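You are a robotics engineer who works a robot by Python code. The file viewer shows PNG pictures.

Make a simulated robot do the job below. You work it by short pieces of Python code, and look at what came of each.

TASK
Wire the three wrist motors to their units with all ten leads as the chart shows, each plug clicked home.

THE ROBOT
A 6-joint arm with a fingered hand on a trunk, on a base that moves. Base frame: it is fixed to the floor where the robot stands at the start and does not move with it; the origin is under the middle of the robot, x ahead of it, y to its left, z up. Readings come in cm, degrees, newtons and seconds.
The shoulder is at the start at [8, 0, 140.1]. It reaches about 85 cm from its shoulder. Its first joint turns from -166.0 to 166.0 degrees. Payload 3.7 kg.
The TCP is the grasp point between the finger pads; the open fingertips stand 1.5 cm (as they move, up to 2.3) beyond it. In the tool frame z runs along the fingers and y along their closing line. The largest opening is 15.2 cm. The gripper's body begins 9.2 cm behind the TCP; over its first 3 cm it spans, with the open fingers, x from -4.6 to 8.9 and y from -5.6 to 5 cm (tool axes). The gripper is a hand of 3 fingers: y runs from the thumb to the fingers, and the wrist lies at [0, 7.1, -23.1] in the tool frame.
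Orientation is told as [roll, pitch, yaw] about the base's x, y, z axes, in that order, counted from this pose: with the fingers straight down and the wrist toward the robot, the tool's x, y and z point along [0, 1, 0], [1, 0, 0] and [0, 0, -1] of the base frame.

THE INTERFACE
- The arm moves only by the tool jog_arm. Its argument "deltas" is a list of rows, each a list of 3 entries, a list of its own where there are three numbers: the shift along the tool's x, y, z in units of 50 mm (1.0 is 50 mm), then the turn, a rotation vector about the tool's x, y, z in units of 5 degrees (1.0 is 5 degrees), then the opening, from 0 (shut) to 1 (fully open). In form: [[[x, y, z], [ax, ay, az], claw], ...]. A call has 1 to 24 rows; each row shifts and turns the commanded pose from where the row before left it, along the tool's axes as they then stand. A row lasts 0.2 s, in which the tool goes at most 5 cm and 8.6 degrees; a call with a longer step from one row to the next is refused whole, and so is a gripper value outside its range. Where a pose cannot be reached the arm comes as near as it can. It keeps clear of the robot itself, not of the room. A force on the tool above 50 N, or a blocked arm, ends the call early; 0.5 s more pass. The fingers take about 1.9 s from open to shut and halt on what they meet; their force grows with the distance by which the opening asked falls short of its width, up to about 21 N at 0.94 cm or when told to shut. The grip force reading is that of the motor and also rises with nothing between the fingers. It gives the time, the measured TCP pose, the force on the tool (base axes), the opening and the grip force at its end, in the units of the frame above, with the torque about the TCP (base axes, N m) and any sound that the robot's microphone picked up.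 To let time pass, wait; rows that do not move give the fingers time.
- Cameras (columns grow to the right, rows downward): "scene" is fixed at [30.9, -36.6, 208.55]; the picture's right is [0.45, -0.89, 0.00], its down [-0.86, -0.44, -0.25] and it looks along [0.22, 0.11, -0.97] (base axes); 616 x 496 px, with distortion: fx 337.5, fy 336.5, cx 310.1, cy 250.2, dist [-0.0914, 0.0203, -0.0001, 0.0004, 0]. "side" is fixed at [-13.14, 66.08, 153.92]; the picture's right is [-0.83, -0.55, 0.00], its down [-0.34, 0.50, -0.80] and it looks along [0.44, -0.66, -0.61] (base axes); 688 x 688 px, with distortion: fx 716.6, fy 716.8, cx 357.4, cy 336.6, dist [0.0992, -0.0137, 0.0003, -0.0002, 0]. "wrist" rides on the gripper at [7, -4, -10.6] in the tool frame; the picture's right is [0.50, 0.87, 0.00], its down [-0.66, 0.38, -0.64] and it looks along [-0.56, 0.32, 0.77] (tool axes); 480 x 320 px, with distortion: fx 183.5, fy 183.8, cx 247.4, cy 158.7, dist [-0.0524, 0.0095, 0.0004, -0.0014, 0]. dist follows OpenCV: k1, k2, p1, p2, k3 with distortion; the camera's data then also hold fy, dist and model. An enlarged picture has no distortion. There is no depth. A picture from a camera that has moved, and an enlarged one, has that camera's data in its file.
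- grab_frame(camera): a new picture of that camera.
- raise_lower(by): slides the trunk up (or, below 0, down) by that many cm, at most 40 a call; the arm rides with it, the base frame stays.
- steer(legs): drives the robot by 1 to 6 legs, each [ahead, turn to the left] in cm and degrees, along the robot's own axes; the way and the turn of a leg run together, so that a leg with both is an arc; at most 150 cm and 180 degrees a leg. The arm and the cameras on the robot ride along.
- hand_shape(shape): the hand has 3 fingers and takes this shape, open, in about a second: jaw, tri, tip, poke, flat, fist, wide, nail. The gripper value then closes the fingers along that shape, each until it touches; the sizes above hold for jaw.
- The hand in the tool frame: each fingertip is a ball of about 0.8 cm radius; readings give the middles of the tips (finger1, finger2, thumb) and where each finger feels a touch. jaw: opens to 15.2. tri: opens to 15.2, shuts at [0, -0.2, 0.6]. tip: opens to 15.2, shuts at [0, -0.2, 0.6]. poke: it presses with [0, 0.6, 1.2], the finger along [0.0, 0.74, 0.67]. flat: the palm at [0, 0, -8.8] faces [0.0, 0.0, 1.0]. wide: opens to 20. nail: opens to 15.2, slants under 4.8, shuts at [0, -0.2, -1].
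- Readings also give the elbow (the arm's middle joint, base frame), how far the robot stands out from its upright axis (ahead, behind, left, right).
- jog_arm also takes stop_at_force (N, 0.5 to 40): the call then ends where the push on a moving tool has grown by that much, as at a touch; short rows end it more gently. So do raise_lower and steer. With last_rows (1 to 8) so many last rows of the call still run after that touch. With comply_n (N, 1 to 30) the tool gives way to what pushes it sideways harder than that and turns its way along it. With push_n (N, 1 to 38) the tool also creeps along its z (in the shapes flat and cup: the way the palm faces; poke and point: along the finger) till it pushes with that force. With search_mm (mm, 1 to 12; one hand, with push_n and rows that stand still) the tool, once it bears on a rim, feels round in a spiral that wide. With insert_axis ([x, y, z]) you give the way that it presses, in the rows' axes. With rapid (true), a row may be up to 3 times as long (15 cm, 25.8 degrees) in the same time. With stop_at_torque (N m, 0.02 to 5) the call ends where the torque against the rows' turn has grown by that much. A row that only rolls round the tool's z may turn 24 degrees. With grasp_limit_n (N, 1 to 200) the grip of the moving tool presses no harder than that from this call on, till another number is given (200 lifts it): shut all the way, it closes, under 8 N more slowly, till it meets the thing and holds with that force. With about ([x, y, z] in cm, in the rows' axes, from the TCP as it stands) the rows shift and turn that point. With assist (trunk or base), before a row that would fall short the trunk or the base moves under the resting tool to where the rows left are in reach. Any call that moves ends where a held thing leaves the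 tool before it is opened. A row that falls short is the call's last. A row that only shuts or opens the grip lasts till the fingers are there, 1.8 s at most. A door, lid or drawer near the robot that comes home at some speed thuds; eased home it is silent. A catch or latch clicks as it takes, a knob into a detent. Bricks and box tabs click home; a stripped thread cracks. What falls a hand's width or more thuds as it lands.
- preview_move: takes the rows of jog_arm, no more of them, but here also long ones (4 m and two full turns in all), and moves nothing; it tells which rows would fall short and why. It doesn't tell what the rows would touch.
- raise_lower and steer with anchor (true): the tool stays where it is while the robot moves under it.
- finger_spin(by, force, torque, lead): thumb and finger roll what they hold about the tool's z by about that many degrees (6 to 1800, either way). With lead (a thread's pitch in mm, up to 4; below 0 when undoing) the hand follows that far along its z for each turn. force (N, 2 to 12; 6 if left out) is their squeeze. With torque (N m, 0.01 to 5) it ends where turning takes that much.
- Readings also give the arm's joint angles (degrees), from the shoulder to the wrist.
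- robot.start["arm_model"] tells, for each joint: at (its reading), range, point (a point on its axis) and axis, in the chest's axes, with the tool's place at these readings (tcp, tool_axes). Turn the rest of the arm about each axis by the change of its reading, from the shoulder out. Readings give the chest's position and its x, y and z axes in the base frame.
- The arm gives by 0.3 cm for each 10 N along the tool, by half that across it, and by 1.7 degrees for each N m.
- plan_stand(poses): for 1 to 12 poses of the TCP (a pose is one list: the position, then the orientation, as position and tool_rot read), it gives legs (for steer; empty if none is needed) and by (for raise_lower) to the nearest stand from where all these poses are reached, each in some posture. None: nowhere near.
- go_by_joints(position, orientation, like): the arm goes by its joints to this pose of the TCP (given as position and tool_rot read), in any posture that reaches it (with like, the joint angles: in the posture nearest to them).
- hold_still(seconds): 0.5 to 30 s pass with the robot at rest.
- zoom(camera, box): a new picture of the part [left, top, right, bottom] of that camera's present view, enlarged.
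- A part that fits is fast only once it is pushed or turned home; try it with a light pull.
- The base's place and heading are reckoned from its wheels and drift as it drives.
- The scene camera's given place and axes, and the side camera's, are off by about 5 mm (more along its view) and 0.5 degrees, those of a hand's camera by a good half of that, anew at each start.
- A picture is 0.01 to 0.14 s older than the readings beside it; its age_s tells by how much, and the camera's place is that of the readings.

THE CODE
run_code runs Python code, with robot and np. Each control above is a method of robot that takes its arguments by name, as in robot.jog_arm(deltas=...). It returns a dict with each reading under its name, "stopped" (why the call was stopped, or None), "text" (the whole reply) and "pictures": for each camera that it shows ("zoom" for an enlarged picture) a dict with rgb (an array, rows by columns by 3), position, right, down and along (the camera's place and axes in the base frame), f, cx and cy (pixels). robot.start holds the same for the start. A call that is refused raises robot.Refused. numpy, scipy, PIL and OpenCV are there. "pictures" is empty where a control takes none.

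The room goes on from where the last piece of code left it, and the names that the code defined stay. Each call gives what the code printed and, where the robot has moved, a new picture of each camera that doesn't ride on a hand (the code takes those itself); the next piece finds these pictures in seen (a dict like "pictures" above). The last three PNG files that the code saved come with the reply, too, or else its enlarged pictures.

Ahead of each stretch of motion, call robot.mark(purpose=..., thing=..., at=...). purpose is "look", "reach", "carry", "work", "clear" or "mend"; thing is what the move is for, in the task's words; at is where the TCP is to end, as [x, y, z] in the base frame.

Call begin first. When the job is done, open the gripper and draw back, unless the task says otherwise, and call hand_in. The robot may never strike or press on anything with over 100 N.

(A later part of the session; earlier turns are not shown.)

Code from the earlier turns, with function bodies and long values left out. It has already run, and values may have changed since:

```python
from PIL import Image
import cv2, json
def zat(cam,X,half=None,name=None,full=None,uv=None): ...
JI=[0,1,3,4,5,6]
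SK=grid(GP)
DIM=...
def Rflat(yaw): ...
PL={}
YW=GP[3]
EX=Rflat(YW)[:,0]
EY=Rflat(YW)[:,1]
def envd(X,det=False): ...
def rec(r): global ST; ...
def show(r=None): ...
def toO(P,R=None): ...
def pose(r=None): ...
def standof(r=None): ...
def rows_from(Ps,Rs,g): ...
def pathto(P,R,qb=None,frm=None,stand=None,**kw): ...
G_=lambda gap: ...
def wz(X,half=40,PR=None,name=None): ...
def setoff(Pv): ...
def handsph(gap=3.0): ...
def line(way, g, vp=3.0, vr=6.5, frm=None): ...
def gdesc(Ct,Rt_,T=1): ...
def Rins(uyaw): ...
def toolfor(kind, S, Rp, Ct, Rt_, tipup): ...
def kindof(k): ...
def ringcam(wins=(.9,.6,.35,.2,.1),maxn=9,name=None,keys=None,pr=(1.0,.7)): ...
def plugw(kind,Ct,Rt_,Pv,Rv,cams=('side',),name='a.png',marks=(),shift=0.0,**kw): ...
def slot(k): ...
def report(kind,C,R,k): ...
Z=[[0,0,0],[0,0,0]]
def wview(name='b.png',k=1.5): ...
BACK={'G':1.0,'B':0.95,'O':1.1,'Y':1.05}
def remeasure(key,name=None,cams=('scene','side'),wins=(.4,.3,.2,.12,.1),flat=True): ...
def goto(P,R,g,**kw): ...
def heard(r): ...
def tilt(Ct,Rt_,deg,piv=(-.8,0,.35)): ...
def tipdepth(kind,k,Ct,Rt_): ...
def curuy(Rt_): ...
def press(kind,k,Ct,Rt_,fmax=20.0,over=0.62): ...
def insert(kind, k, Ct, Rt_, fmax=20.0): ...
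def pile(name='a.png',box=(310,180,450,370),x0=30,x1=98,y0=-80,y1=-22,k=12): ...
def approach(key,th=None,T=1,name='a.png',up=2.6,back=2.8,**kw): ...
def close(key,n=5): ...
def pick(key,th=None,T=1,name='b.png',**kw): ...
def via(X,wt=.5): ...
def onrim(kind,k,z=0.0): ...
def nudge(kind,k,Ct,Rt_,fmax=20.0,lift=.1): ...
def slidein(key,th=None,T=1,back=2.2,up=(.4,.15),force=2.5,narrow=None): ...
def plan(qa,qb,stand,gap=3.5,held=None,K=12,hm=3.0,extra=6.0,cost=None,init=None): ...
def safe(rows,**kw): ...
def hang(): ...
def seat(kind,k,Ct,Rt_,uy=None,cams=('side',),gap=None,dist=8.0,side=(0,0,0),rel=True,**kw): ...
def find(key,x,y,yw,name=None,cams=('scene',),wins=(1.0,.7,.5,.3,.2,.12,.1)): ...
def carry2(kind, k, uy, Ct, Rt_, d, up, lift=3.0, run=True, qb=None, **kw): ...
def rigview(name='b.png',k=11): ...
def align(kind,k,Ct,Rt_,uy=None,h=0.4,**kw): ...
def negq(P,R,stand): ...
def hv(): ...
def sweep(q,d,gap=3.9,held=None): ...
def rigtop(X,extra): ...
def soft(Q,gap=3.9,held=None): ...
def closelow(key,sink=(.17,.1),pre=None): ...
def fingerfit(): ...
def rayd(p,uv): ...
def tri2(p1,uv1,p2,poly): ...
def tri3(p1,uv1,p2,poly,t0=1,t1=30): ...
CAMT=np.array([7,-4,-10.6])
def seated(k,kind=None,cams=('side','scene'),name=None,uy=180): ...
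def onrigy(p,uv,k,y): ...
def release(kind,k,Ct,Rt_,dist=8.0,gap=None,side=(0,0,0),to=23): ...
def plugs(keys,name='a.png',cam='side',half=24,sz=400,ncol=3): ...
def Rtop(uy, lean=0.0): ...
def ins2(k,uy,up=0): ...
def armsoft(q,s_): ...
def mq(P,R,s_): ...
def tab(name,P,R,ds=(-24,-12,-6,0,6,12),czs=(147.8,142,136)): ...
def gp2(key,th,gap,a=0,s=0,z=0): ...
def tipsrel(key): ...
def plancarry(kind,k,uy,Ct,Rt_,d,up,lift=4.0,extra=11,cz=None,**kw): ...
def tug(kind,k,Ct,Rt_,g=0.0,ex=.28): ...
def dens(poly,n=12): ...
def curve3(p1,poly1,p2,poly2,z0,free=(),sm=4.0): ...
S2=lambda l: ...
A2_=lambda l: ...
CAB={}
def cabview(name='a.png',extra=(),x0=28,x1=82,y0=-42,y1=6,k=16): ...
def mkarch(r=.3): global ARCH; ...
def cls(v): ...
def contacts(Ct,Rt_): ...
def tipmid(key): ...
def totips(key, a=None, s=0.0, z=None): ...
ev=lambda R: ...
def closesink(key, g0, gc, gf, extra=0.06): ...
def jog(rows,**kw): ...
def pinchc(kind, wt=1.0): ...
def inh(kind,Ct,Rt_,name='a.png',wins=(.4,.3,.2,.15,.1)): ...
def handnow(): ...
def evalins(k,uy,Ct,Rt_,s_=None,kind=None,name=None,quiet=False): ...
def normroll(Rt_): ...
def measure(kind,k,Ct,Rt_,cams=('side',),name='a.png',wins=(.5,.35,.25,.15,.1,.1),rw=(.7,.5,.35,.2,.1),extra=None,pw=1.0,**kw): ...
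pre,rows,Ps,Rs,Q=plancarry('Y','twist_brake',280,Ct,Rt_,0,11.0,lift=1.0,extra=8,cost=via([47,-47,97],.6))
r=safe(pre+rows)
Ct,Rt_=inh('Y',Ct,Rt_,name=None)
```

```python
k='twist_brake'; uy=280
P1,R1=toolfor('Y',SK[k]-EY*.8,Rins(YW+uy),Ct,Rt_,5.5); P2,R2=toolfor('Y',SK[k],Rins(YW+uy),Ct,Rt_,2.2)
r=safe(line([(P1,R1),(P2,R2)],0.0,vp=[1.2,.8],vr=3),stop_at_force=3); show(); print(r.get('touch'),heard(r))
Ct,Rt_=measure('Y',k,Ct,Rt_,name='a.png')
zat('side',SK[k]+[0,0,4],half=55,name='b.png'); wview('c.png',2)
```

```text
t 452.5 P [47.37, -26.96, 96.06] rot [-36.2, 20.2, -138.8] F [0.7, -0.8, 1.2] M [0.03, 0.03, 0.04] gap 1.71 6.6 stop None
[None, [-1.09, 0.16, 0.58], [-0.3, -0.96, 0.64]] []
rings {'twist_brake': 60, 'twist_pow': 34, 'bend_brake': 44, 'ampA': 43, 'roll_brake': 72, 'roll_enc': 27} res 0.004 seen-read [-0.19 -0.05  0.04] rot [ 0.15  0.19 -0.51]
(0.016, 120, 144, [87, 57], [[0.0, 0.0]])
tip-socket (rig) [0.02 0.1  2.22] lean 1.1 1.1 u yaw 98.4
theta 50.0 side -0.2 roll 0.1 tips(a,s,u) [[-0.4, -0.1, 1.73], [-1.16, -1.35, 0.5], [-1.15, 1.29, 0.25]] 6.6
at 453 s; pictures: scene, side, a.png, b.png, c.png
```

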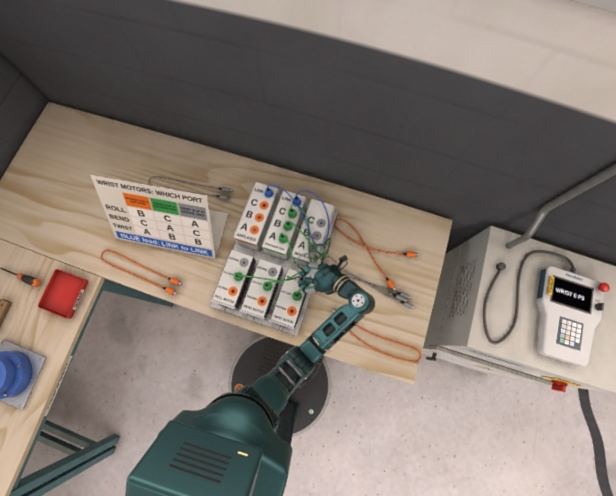

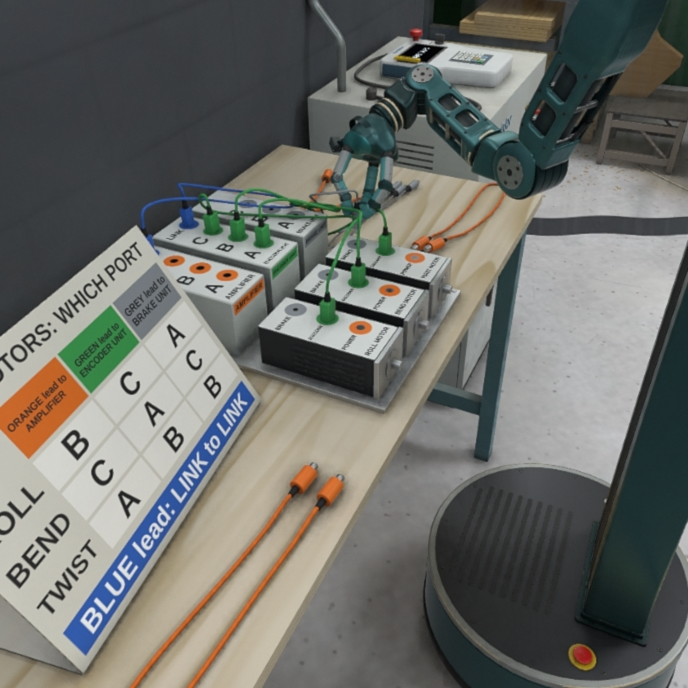

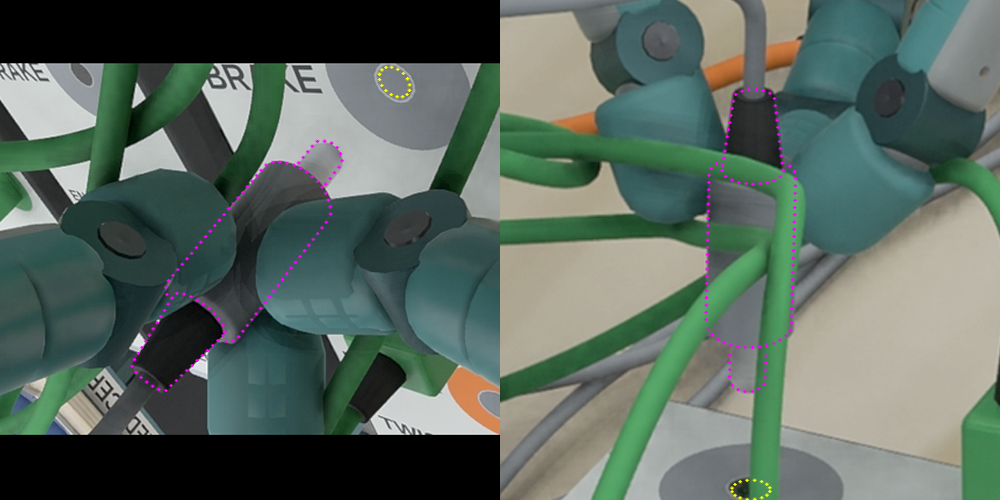

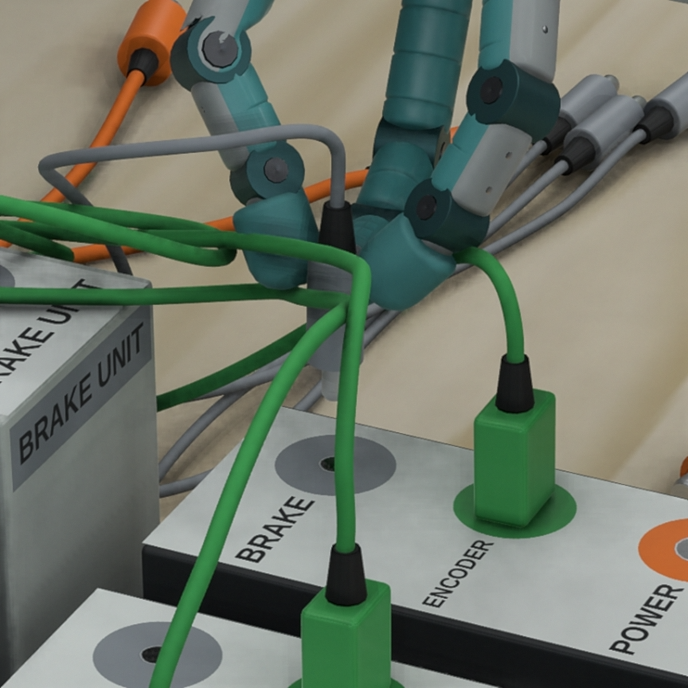

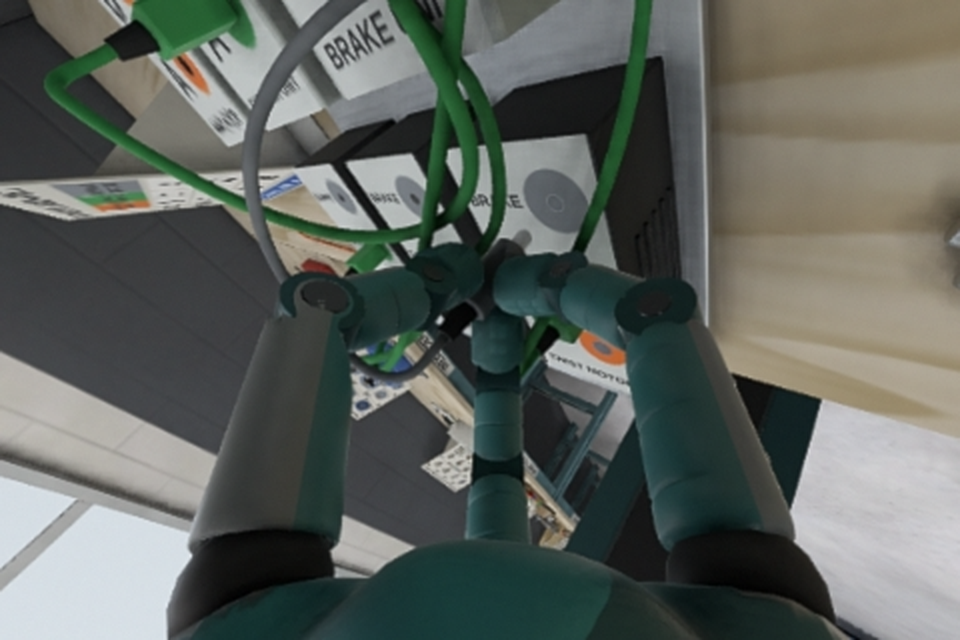

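```python
Ct,Rt_=align('Y',k,Ct,Rt_,uy=uy,h=.4)
def enter(kind,k,Ct,Rt_,f=3.5,depth=.6):
    e=tipdepth(kind,k,Ct,Rt_); P_,R_=pose(); dxy=-(EX*e[0]+EY*e[1])*(np.hypot(e[0],e[1])>.03)
    r=jog(line([(P_+dxy-[0,0,max(0,e[2]-.22)],R_),(P_+dxy-[0,0,e[2]+depth],R_)],0.0,vp=[.2,.14]),stop_at_force=f)
    e=tipdepth(kind,k,Ct,Rt_); print('entered',e,'F',r['force'],heard(r)); return e
print(ST['force'])
zat('side',SK[k]+[0,0,3],half=40,name='b.png');
```

```text
rings {'twist_brake': 53, 'encA': 11, 'twist_pow': 60, 'bend_brake': 49, 'ampA': 40, 'roll_brake': 71} res 0.005 seen-read [-0.08 -0.02 -0.03] rot [ 0.14  0.14 -0.38]
(0.017, 104, 146, [87, 59], [[0.0, 0.0]])
tip-socket (rig) [-0.09  0.03  0.32] lean -0.5 0.3 u yaw 100.6
theta 50.3 side 0.2 roll -0.2 tips(a,s,u) [[-0.46, -0.07, 1.76], [-1.21, -1.33, 0.52], [-1.21, 1.32, 0.29]] 6.3
[0.1, -0.5, 1.6]
at 454 s; pictures: scene, side, a.png, b.png
```

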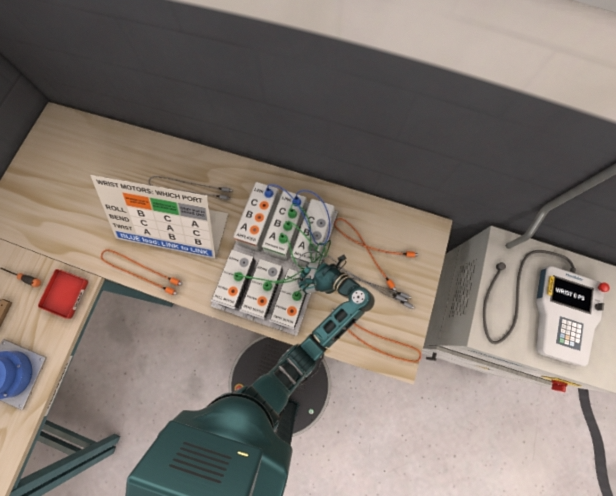

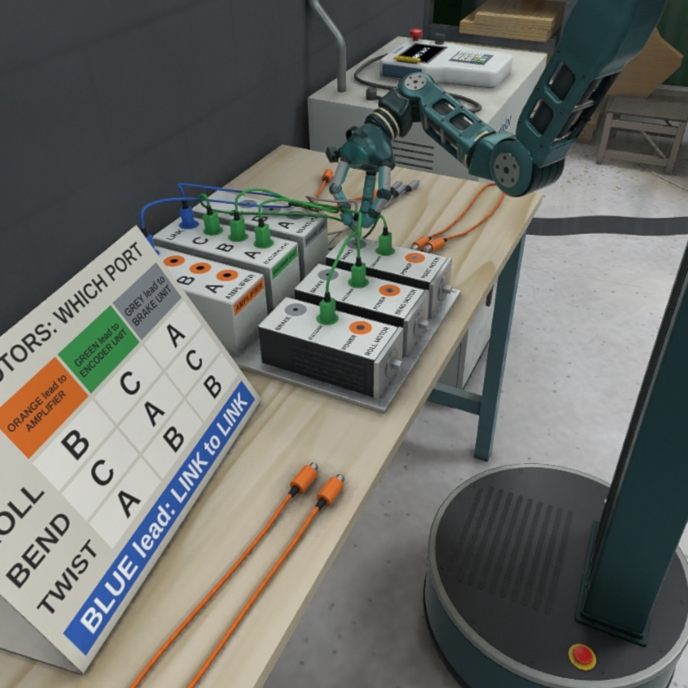

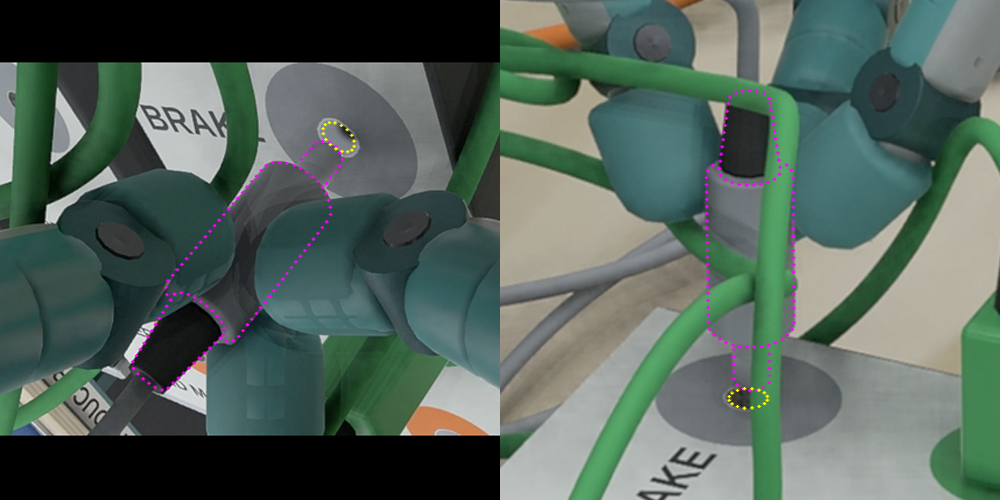

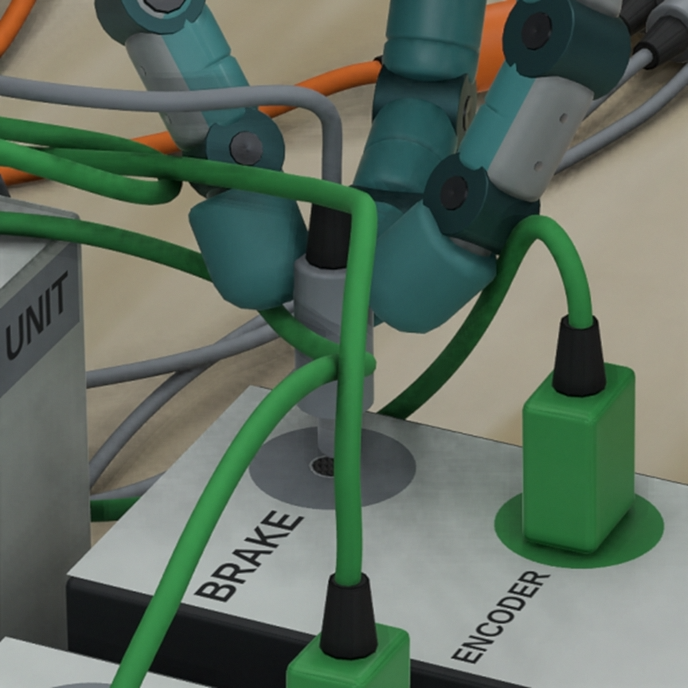

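```python
e=enter('Y',k,Ct,Rt_)
C2,R2=measure('Y',k,Ct,Rt_,wins=(.3,.2,.15,.1),rw=(.4,.3,.2,.1)); zat('side',SK[k]+[0,0,3],half=40,name='b.png'); print(ST['force'],ST['touch'])
```

```text
entered [-0.2  -0.15 -0.49] F [0.3, 0.5, 3.9] []
rings {'twist_brake': 25, 'twist_enc': 14, 'encA': 25, 'twist_pow': 60, 'bend_brake': 41, 'bend_pow': 25, 'roll_brake': 71, 'roll_enc': 33} res 0.004 seen-read [0.16 0.09 0.07] rot [ 0.14  0.09 -0.38]
(0.017, 112, 150, [81, 69], [[0.0, 0.0]])
tip-socket (rig) [-0.12  0.21 -0.26] lean -1.6 4.5 u yaw 100.8
theta 54.6 side 0.7 roll -0.5 tips(a,s,u) [[-0.44, -0.06, 1.85], [-1.09, -1.32, 0.54], [-1.09, 1.33, 0.32]] 7.2
[0.3, 0.5, 3.9] [None, [-1.14, 0.22, 0.61], [-0.29, -0.95, 0.56]]
at 455 s; pictures: scene, side, a.png, b.png
```

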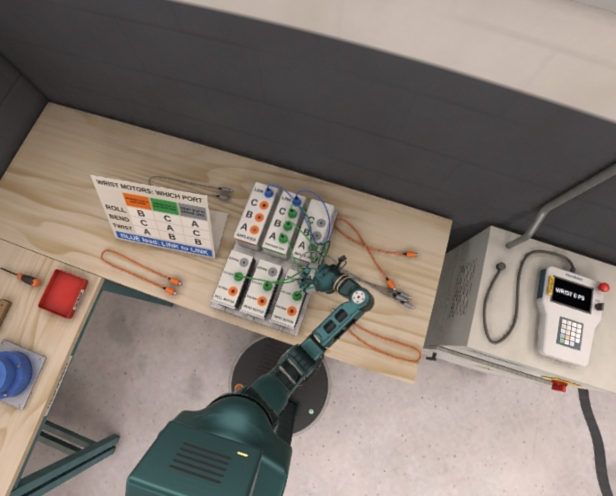

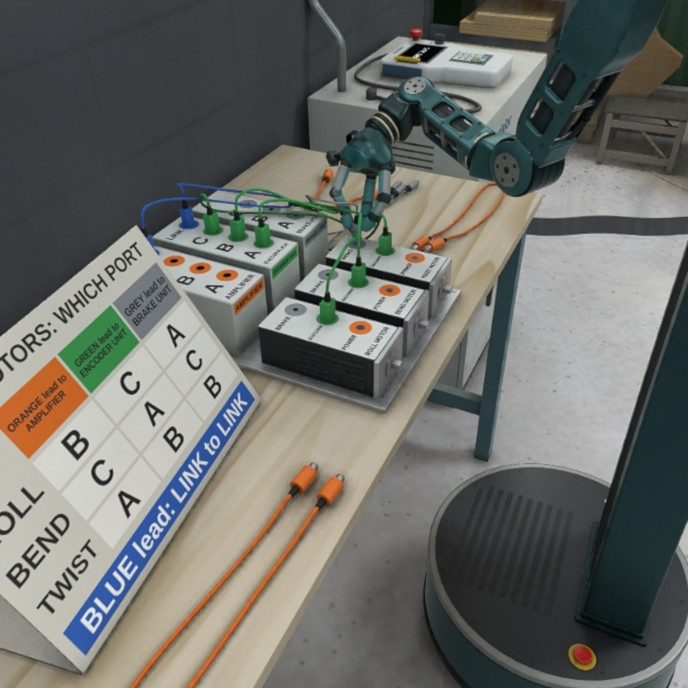

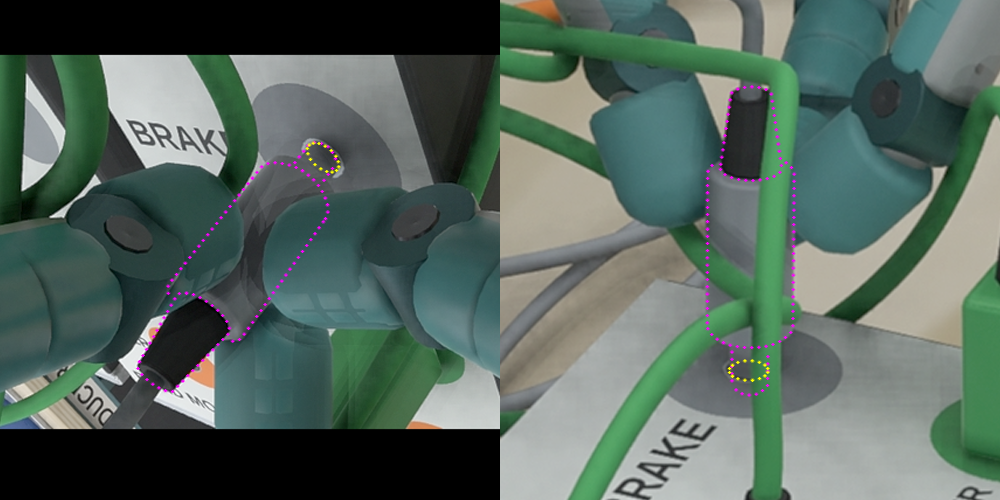

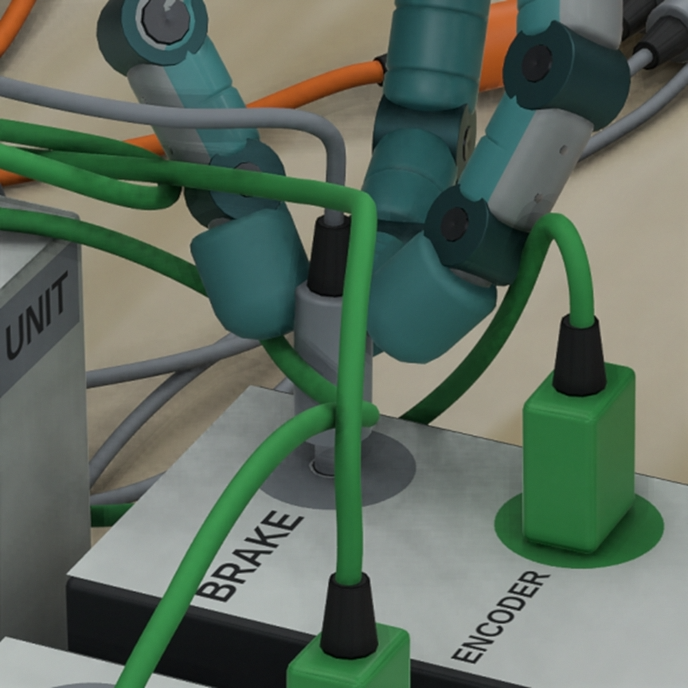

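```python
def tipzoom(k,name='a.png',cams=('side',)):
    p=wz(SK[k]+[0,0,.4],half=22); ims=[cv2.resize(p['rgb'],(720,480),interpolation=cv2.INTER_CUBIC)]
    for c in cams: p=zat(c,SK[k]+[0,0,.5],half=14); ims.append(cv2.resize(p['rgb'],(int(480*p['rgb'].shape[1]/p['rgb'].shape[0]),480),interpolation=cv2.INTER_CUBIC))
    im=np.hstack(ims); Image.fromarray((255*(im/255.)**.7).astype(np.uint8)).save(name)
tipzoom(k)
C3,R3=measure('Y',k,C2,R2,wins=(.2,.15,.1),rw=(.3,.2,.1),pw=.05,name='b.png')
```

```text
rings {'twist_brake': 23, 'twist_enc': 14, 'encA': 25, 'twist_pow': 60, 'bend_brake': 40, 'bend_pow': 26, 'roll_brake': 72, 'roll_enc': 33} res 0.004 seen-read [ 0.  0. -0.] rot [ 0.15  0.09 -0.38]
(0.015, 114, 145, [81, 64], [[0.0, 0.0]])
tip-socket (rig) [-0.13  0.22 -0.27] lean -1.6 4.4 u yaw 100.8
theta 54.5 side 0.7 roll -0.5 tips(a,s,u) [[-0.45, -0.06, 1.85], [-1.09, -1.31, 0.55], [-1.1, 1.33, 0.33]] 7.2
at 455 s; pictures: a.png, b.png
```

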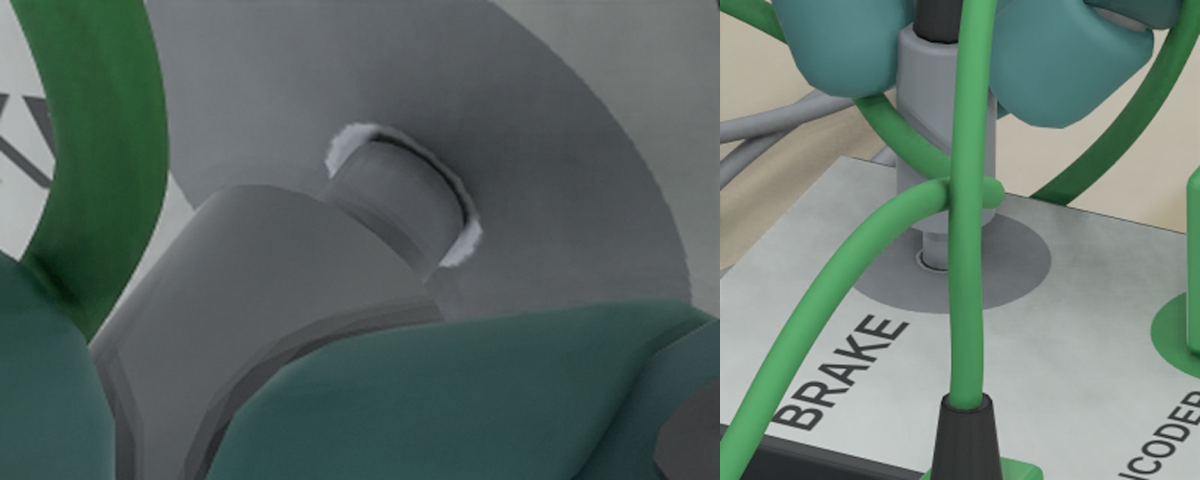

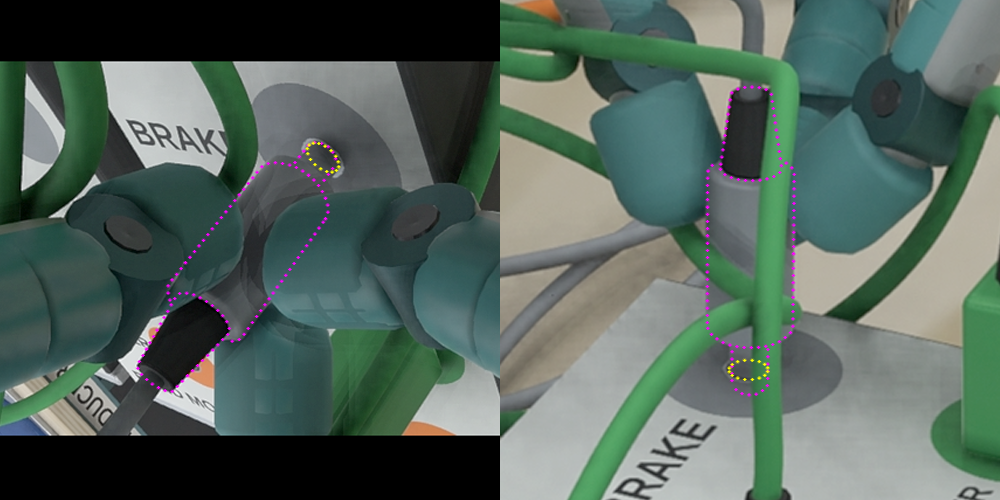

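```python
print(tipdepth('Y',k,Ct,Rt_)); GRIP=G_(1.05)
r=jog([Z+[0.0]]*2); print(r['finger_gap'],r['finger_force'],r['fingertips'],r.get('touch'),r.get('mean force'))
ok=press('Y',k,Ct,Rt_,fmax=15,over=.45); print(ok,ST['finger_force'],ST['fingertips'],ST.get('touch'))
tipzoom(k); zat('side',SK[k]+[0,0,3],half=40,name='b.png');
```

```text
[-0.03 -0.08 -0.42]
1.52 9.3 [[0.28, 0.19, -0.01], [-1.3, 0.66, 0.5], [0.01, -1.47, 0.52]] [None, [-1.16, 0.27, 0.69], [-0.39, -0.96, 0.63]] [0.57, -0.26, 4.24]
pressed [ 0.04 -0.14 -1.4 ] F [-0.2, -0.9, 8.4] []
False 9.0 [[0.25, 0.13, 0.04], [-1.21, 0.76, 0.48], [-0.04, -1.33, 0.6]] [None, [-1.12, 0.09, 1.09], [-0.43, -0.87, 0.55]]
at 458 s; pictures: scene, side, a.png, b.png
```

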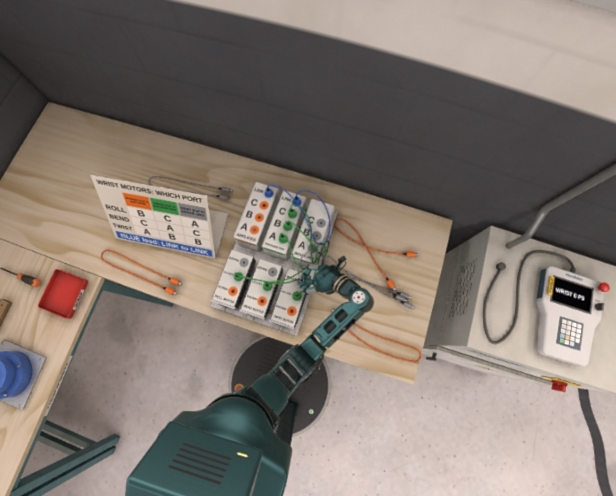

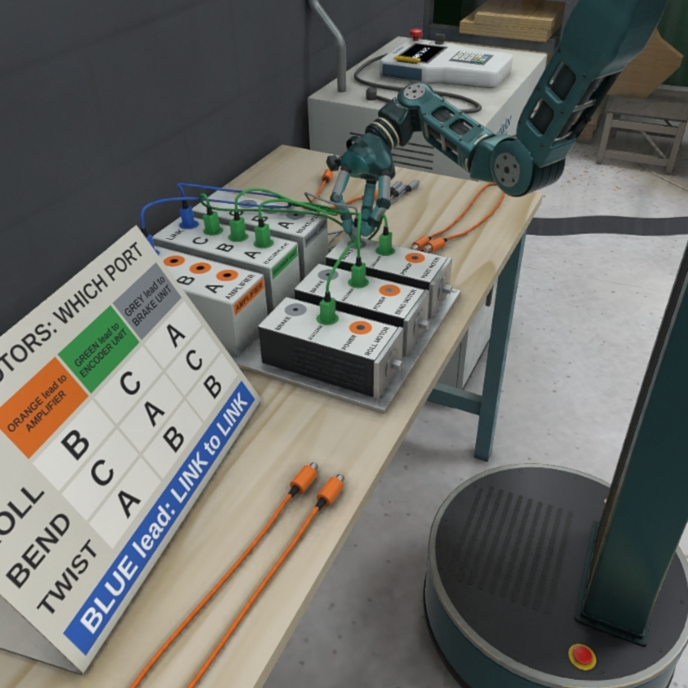

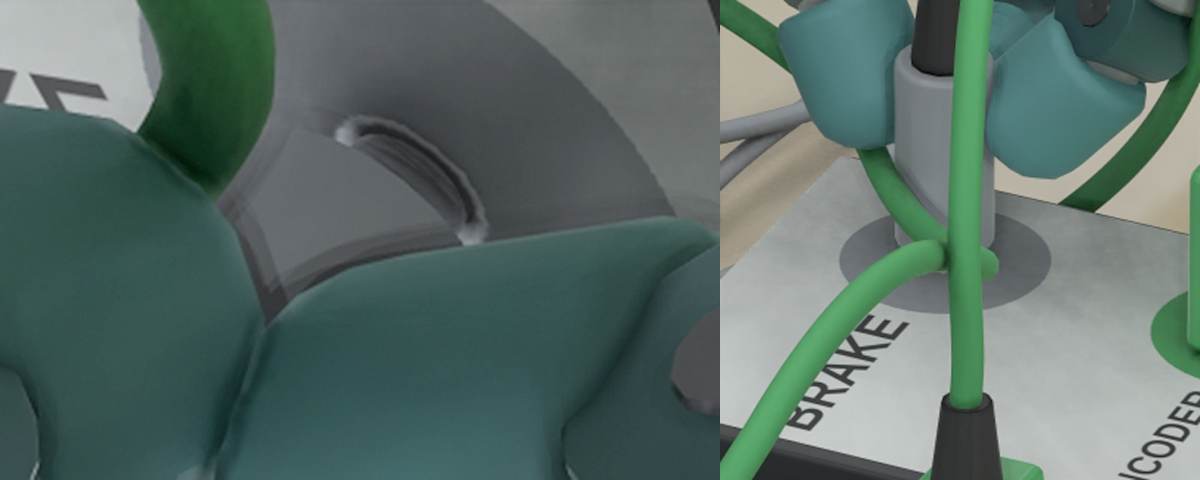

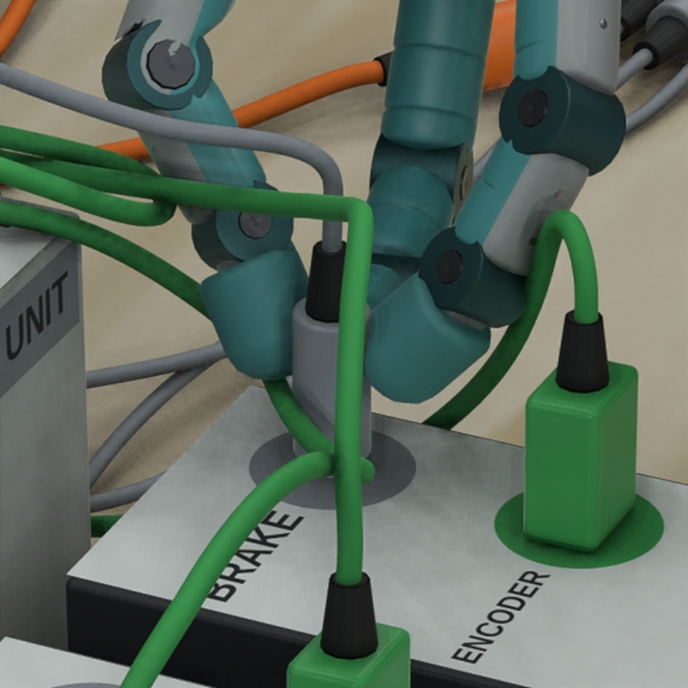

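```python
GRIP=G_(0.3)
r=jog([Z+[0.0]]*3,grasp_limit_n=19); print(r['finger_gap'],r['finger_force'],r['fingertips'],r.get('touch'),r.get('mean force'),heard(r))
P_,R_=pose()
r=jog(line([(P_-[0,0,.8],R_)],0.0,vp=.13),stop_at_force=12); print(pose()[0]-P_,r['force'],r['finger_force'],r['fingertips'],r.get('touch'),heard(r))
tipzoom(k); zat('side',SK[k]+[0,0,3],half=40,name='b.png');
```

```text
1.43 18.8 [[-0.04, -0.01, -0.09], [-1.21, 0.76, 0.48], [0.07, -1.19, 0.36]] [None, [-1.18, 0.09, 1.07], [-0.26, -0.76, 0.57]] [0.05, -0.61, 7.87] []
[-0.07 -0.14 -0.53] [0.9, -0.1, 13.5] 18.6 [[-0.05, 0.02, -0.19], [-1.21, 0.76, 0.48], [0.07, -1.19, 0.36]] [None, [-1.23, 0.12, 1.14], [-0.34, -0.77, 0.56]] ['heard: snap']
at 460 s; pictures: scene, side, a.png, b.png
```

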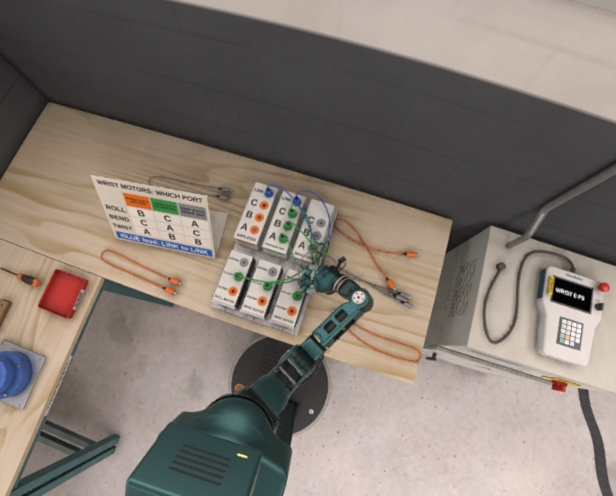

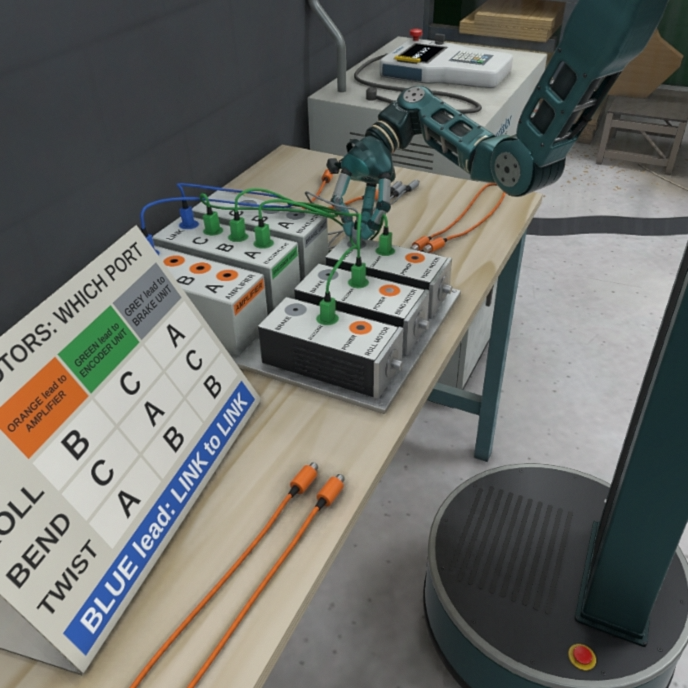

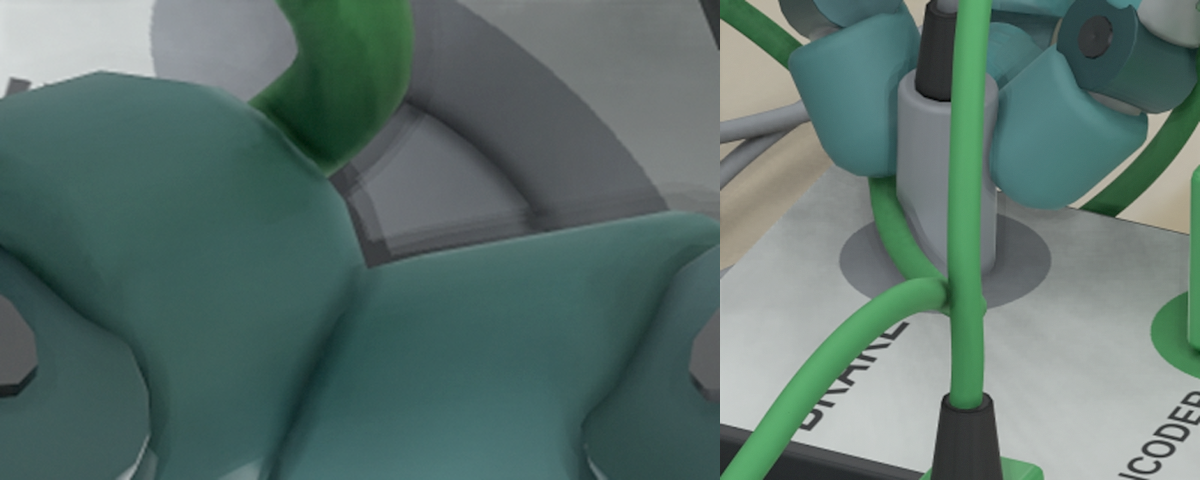

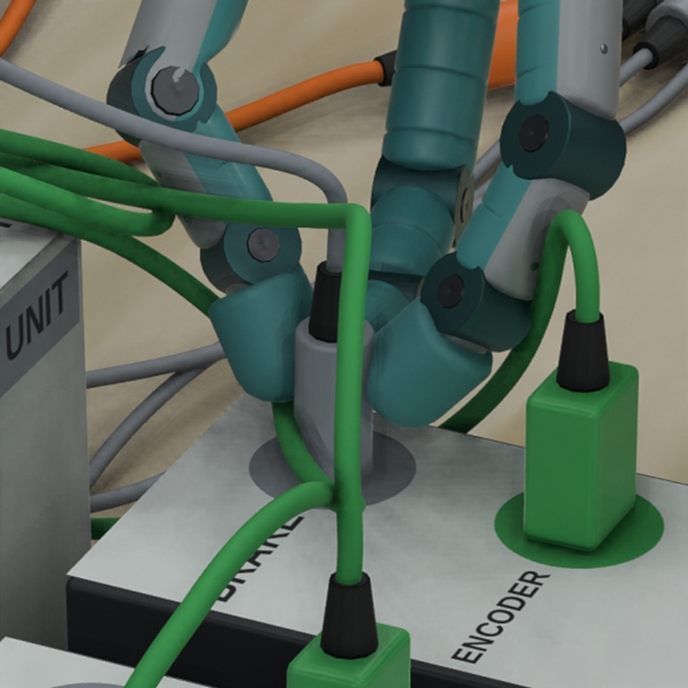

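```python
def asseated(kind,k,Rt_):
    P_,R_=pose(); C=SK[k]+[0,0,DIM[kind]['L']/2+.1]; a=R_.T@np.array([0,0,-1.]); return R_.T@(C-P_),normroll(np.array([a,a,a]).T) if DIM[kind]['rd'] else Rt_
Ct,Rt_=asseated('Y',k,Rt_); print(gdesc(Ct,Rt_))
ok=tug('Y',k,Ct,Rt_,ex=.2); print(ok)
if ok: release('Y',k,Ct,Rt_,dist=9,gap=2.9,side=(0,0,1))
zat('side',np.array([52,-28,95.]),half=100,name='a.png'); zat('scene',np.array([56,-38,92.]),half=95,name='b.png'); wview('c.png',1.5)
```

```text
theta 49.9 side 0.0 roll -0.0 tips(a,s,u) [[-0.37, -0.17, 1.7], [-0.27, -1.39, 0.79], [-0.27, 0.94, 0.97]]
tug F [0.69, -2.51, -6.38] tip [ 0.08  0.15 -0.97] []
True
t 464.9 P [48.63, -30.59, 103.01] rot [-20.1, 11.3, -132.8] F [0.5, 0.3, -0.1] M [-0.02, 0.01, 0.0] gap 2.95 0.1 stop None
[]
at 465 s; pictures: scene, side, a.png, b.png, c.png
```

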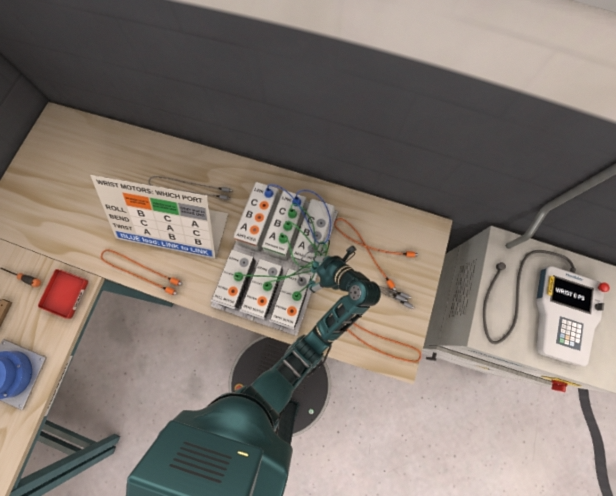

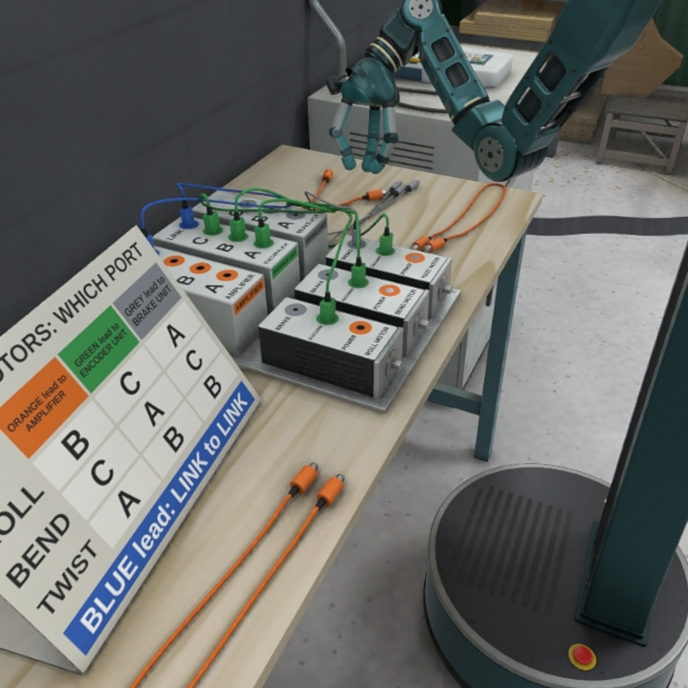

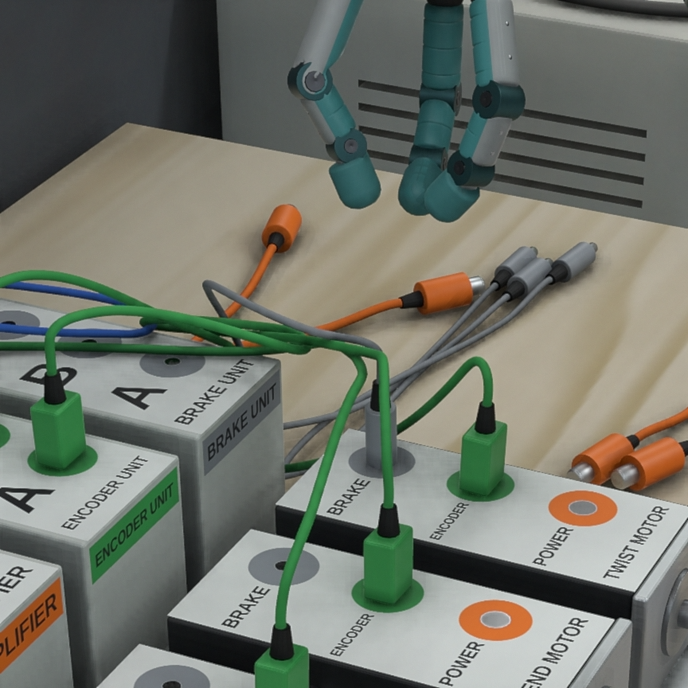

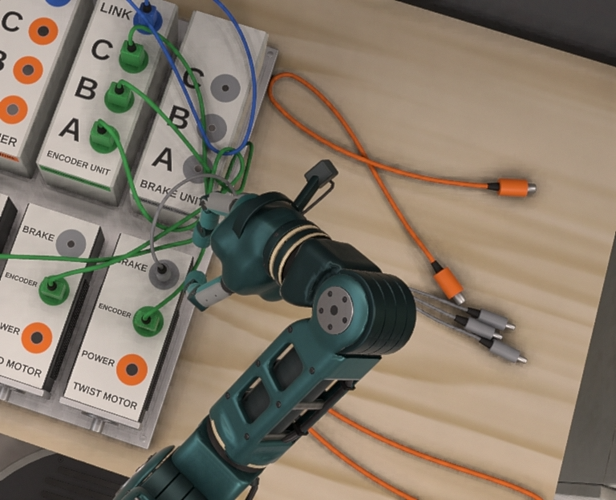

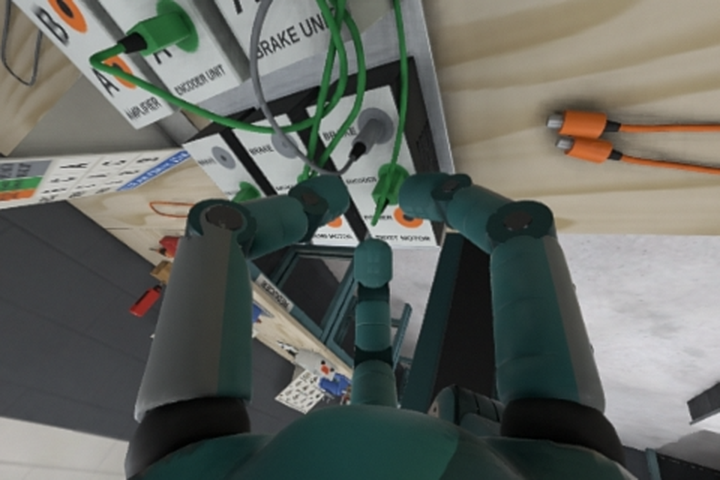

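```python
def refind(keys,cams=('scene',)):
    for k_ in keys: remeasure(k_,None,cams=cams,wins=(1.0,.7,.5,.3,.2,.12,.1))
for k_,(x,y,yw) in {'Y1b':(58.2,-63.9,-92),'Y2a':(59.4,-60.5,-86),'Y2b':(61.2,-61.4,-82)}.items(): find(k_,x,y,yw,name={'Y1b':'a.png','Y2a':'b.png','Y2b':None}[k_])
kind,C,yw=PL['Y1b']
for k_ in ['Y2a','Y2b']: print(k_,(Rflat(yw).T@(PL[k_][1]-C)).round(2),round(PL[k_][2]-yw))
th=44; Ph,Rh=gp2('Y1b',th,2.9,-2.0,-.5,3.2); PAD=3.0
Ps,Rs,Q=pathto(Ph,Rh,qb=negq(Ph,Rh,standof()),gap=2.9,extra=9); PAD=2.0
print(np.c_[Ps,Ps+Rs@CAMT,Q[:,JI]][::3].round().astype(int)); print(soft(Q,2.9).round(1))
```

```text
Y1b moved [ 0.3  -0.25  0.  ] yaw -92.0 -> -88.8 (0.012, 142, 153, [153], [])
Y2a moved [ 0.26 -0.08  0.  ] yaw -86.0 -> -86.3 (0.024, 121, 150, [150], [])
Y2b moved [-0.02 -0.07  0.  ] yaw -82.0 -> -84.6 (0.021, 126, 156, [156], [])
Y2a [-3.55  1.23  0.  ] 3
Y2b [-2.63  2.73  0.  ] 4
rows 12 len 36 arm clr 13.6 hand clr 3.2 margin 6.8 zmax 103 q [  28.   22.    0.  110.   58. -108.  153.] [ 32.  23.   0.  70.  -5. -54. 115.]
[[  49  -30  103   59  -35  112   28   22  110   58 -108  153]
 [  52  -37   99   60  -41  109   30   22  105   43 -105  141]
 [  55  -46   95   62  -48  106   31   22   97   24  -94  128]
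 [  57  -55   91   64  -53  102   31   22   84    7  -74  119]
 [  58  -62   88   65  -57   98   32   23   70   -5  -54  115]]
[ 2.2  3.   3.6  5.   7.4  9.7 11.9 12.7 12.4 12.2 12.  11.8 11.7]
at 465 s; pictures: a.png, b.png
```

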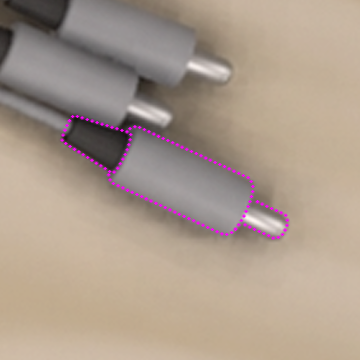

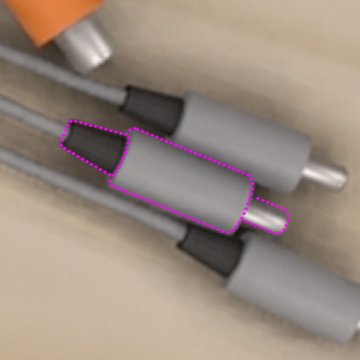

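```python
robot.mark(purpose='reach',thing='grey lead',at=toO(gp2('Y1b',th,2.9,0,-4,0)[0]).tolist())
r=safe(rows_from(Ps,Rs,G_(2.9))); print(heard(r))
def wfit(key,name=None,pre=(0,0),wins=(.7,.5,.4,.3,.2,.15,.1)):
    kind,C,yw=PL[key]; PL[key]=(kind,C+np.r_[pre,0],yw); remeasure(key,name,cams=('wrist',),wins=wins); return PL[key][1]-C
d=wfit('Y1b','a.png',pre=(.45,0)); print(d); wview('c.png',1.5)
pile('b.png');
```

```text
[]
Y1b moved [-0.04 -0.    0.  ] yaw -88.8 -> -91.1 (0.021, 74, 91, [91], [])
[ 0.41 -0.    0.  ]
at 468 s; pictures: scene, side, a.png, c.png, b.png
```

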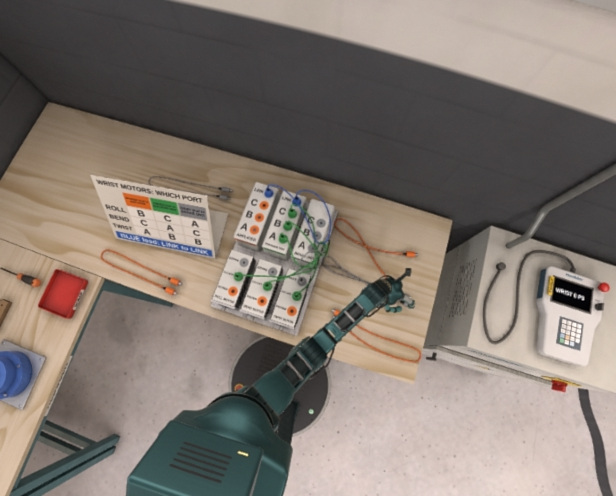

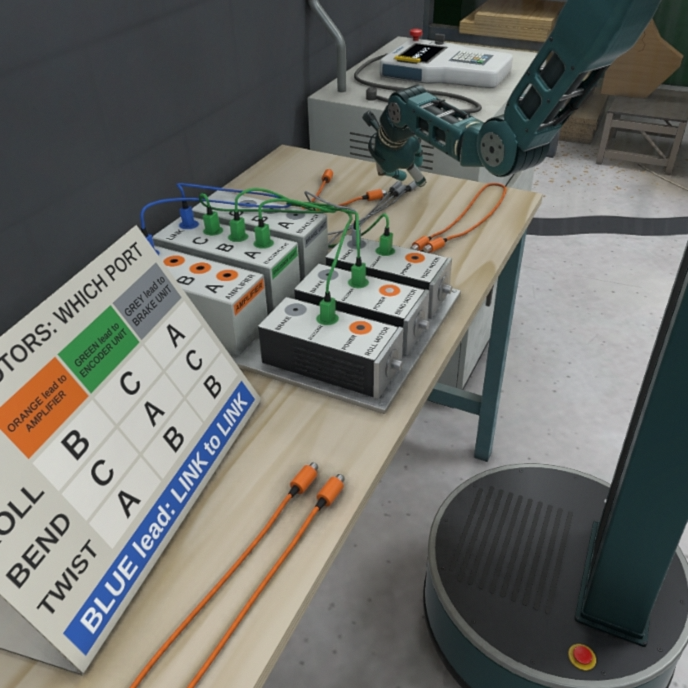

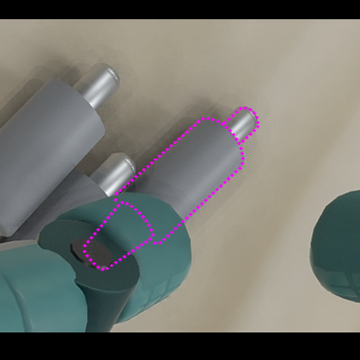

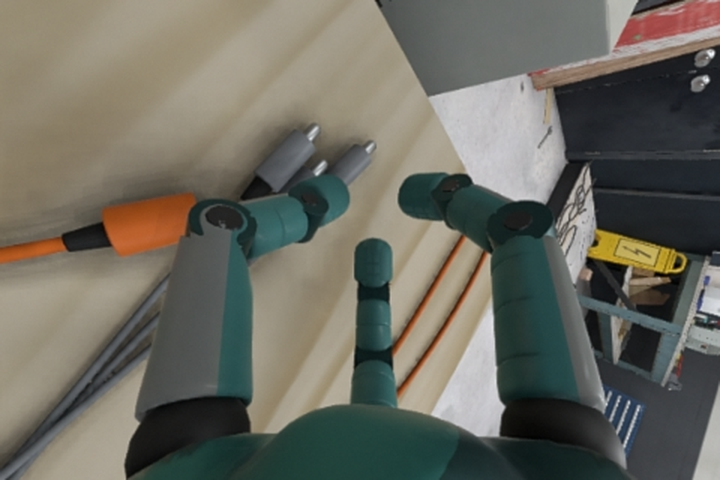

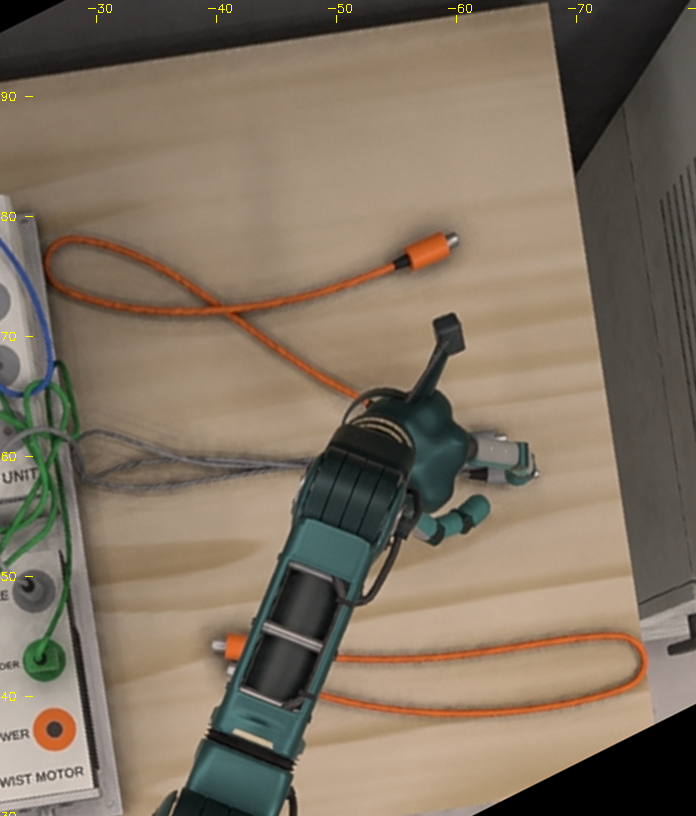

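```python
def shove(key,th,a,s0,z,dist,gap=2.9,side=1):
    # side=1: the thumb starts at +s0 and pushes toward -s; side=-1: the other finger, the other way
    kind,C,yw=PL[key]; h=(gap/2+.8)*.866; off=side*(s0-h); g=G_(gap); A=a+BACK[kind]; sv=Rflat(yw)[:,1]
    r=safe(line([gp2(key,th,gap,A-.2,off,z-1.12+.9)],g,vp=1.1))
    r=jog(line([gp2(key,th,gap,A,off,z-1.12)],g,vp=.2),stop_at_force=2.0); print(tipsrel(key),r['force'],r.get('touch'))
    P_,R_=pose(); up_=.06 if r['stopped'] else 0
    P1=P_-side*sv*(dist+max(0,s0-1.25))+[0,0,up_]
    r=jog(line([(P1,R_),(P1+side*sv*(h-1.2),R_)],g,vp=.45),stop_at_force=3); print(tipsrel(key),r['force'],r.get('touch'))
    PL[key]=(kind,C-side*sv*dist,yw-side*8)
shove('Y1b',th,-.1,1.65,1.95,4.3)
wfit('Y1b','a.png',wins=(1.0,.7,.5,.4,.3,.2,.15,.1)); print(tipsrel('Y1b')); wview('c.png',1.5)
zat('scene',np.array([59,-33,84.]),half=28,name='b.png');
```

```text
[[2.21, 0.03, 4.44], [-0.3, -1.98, 2.03], [-0.2, 1.87, 2.02]] [0.0, 0.8, -0.5] None
[[2.18, -3.94, 4.42], [-0.33, -5.95, 2.01], [-0.23, -2.1, 2.0]] [-0.4, 0.0, -0.3] None
Y1b moved [0.31 0.64 0.  ] yaw -99.1 -> -84.3 (0.022, 17, 22, [22], [])
[[2.82, -0.27, 4.42], [0.08, -1.97, 2.01], [0.64, 1.84, 2.0]]
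at 473 s; pictures: scene, side, a.png, c.png, b.png
```

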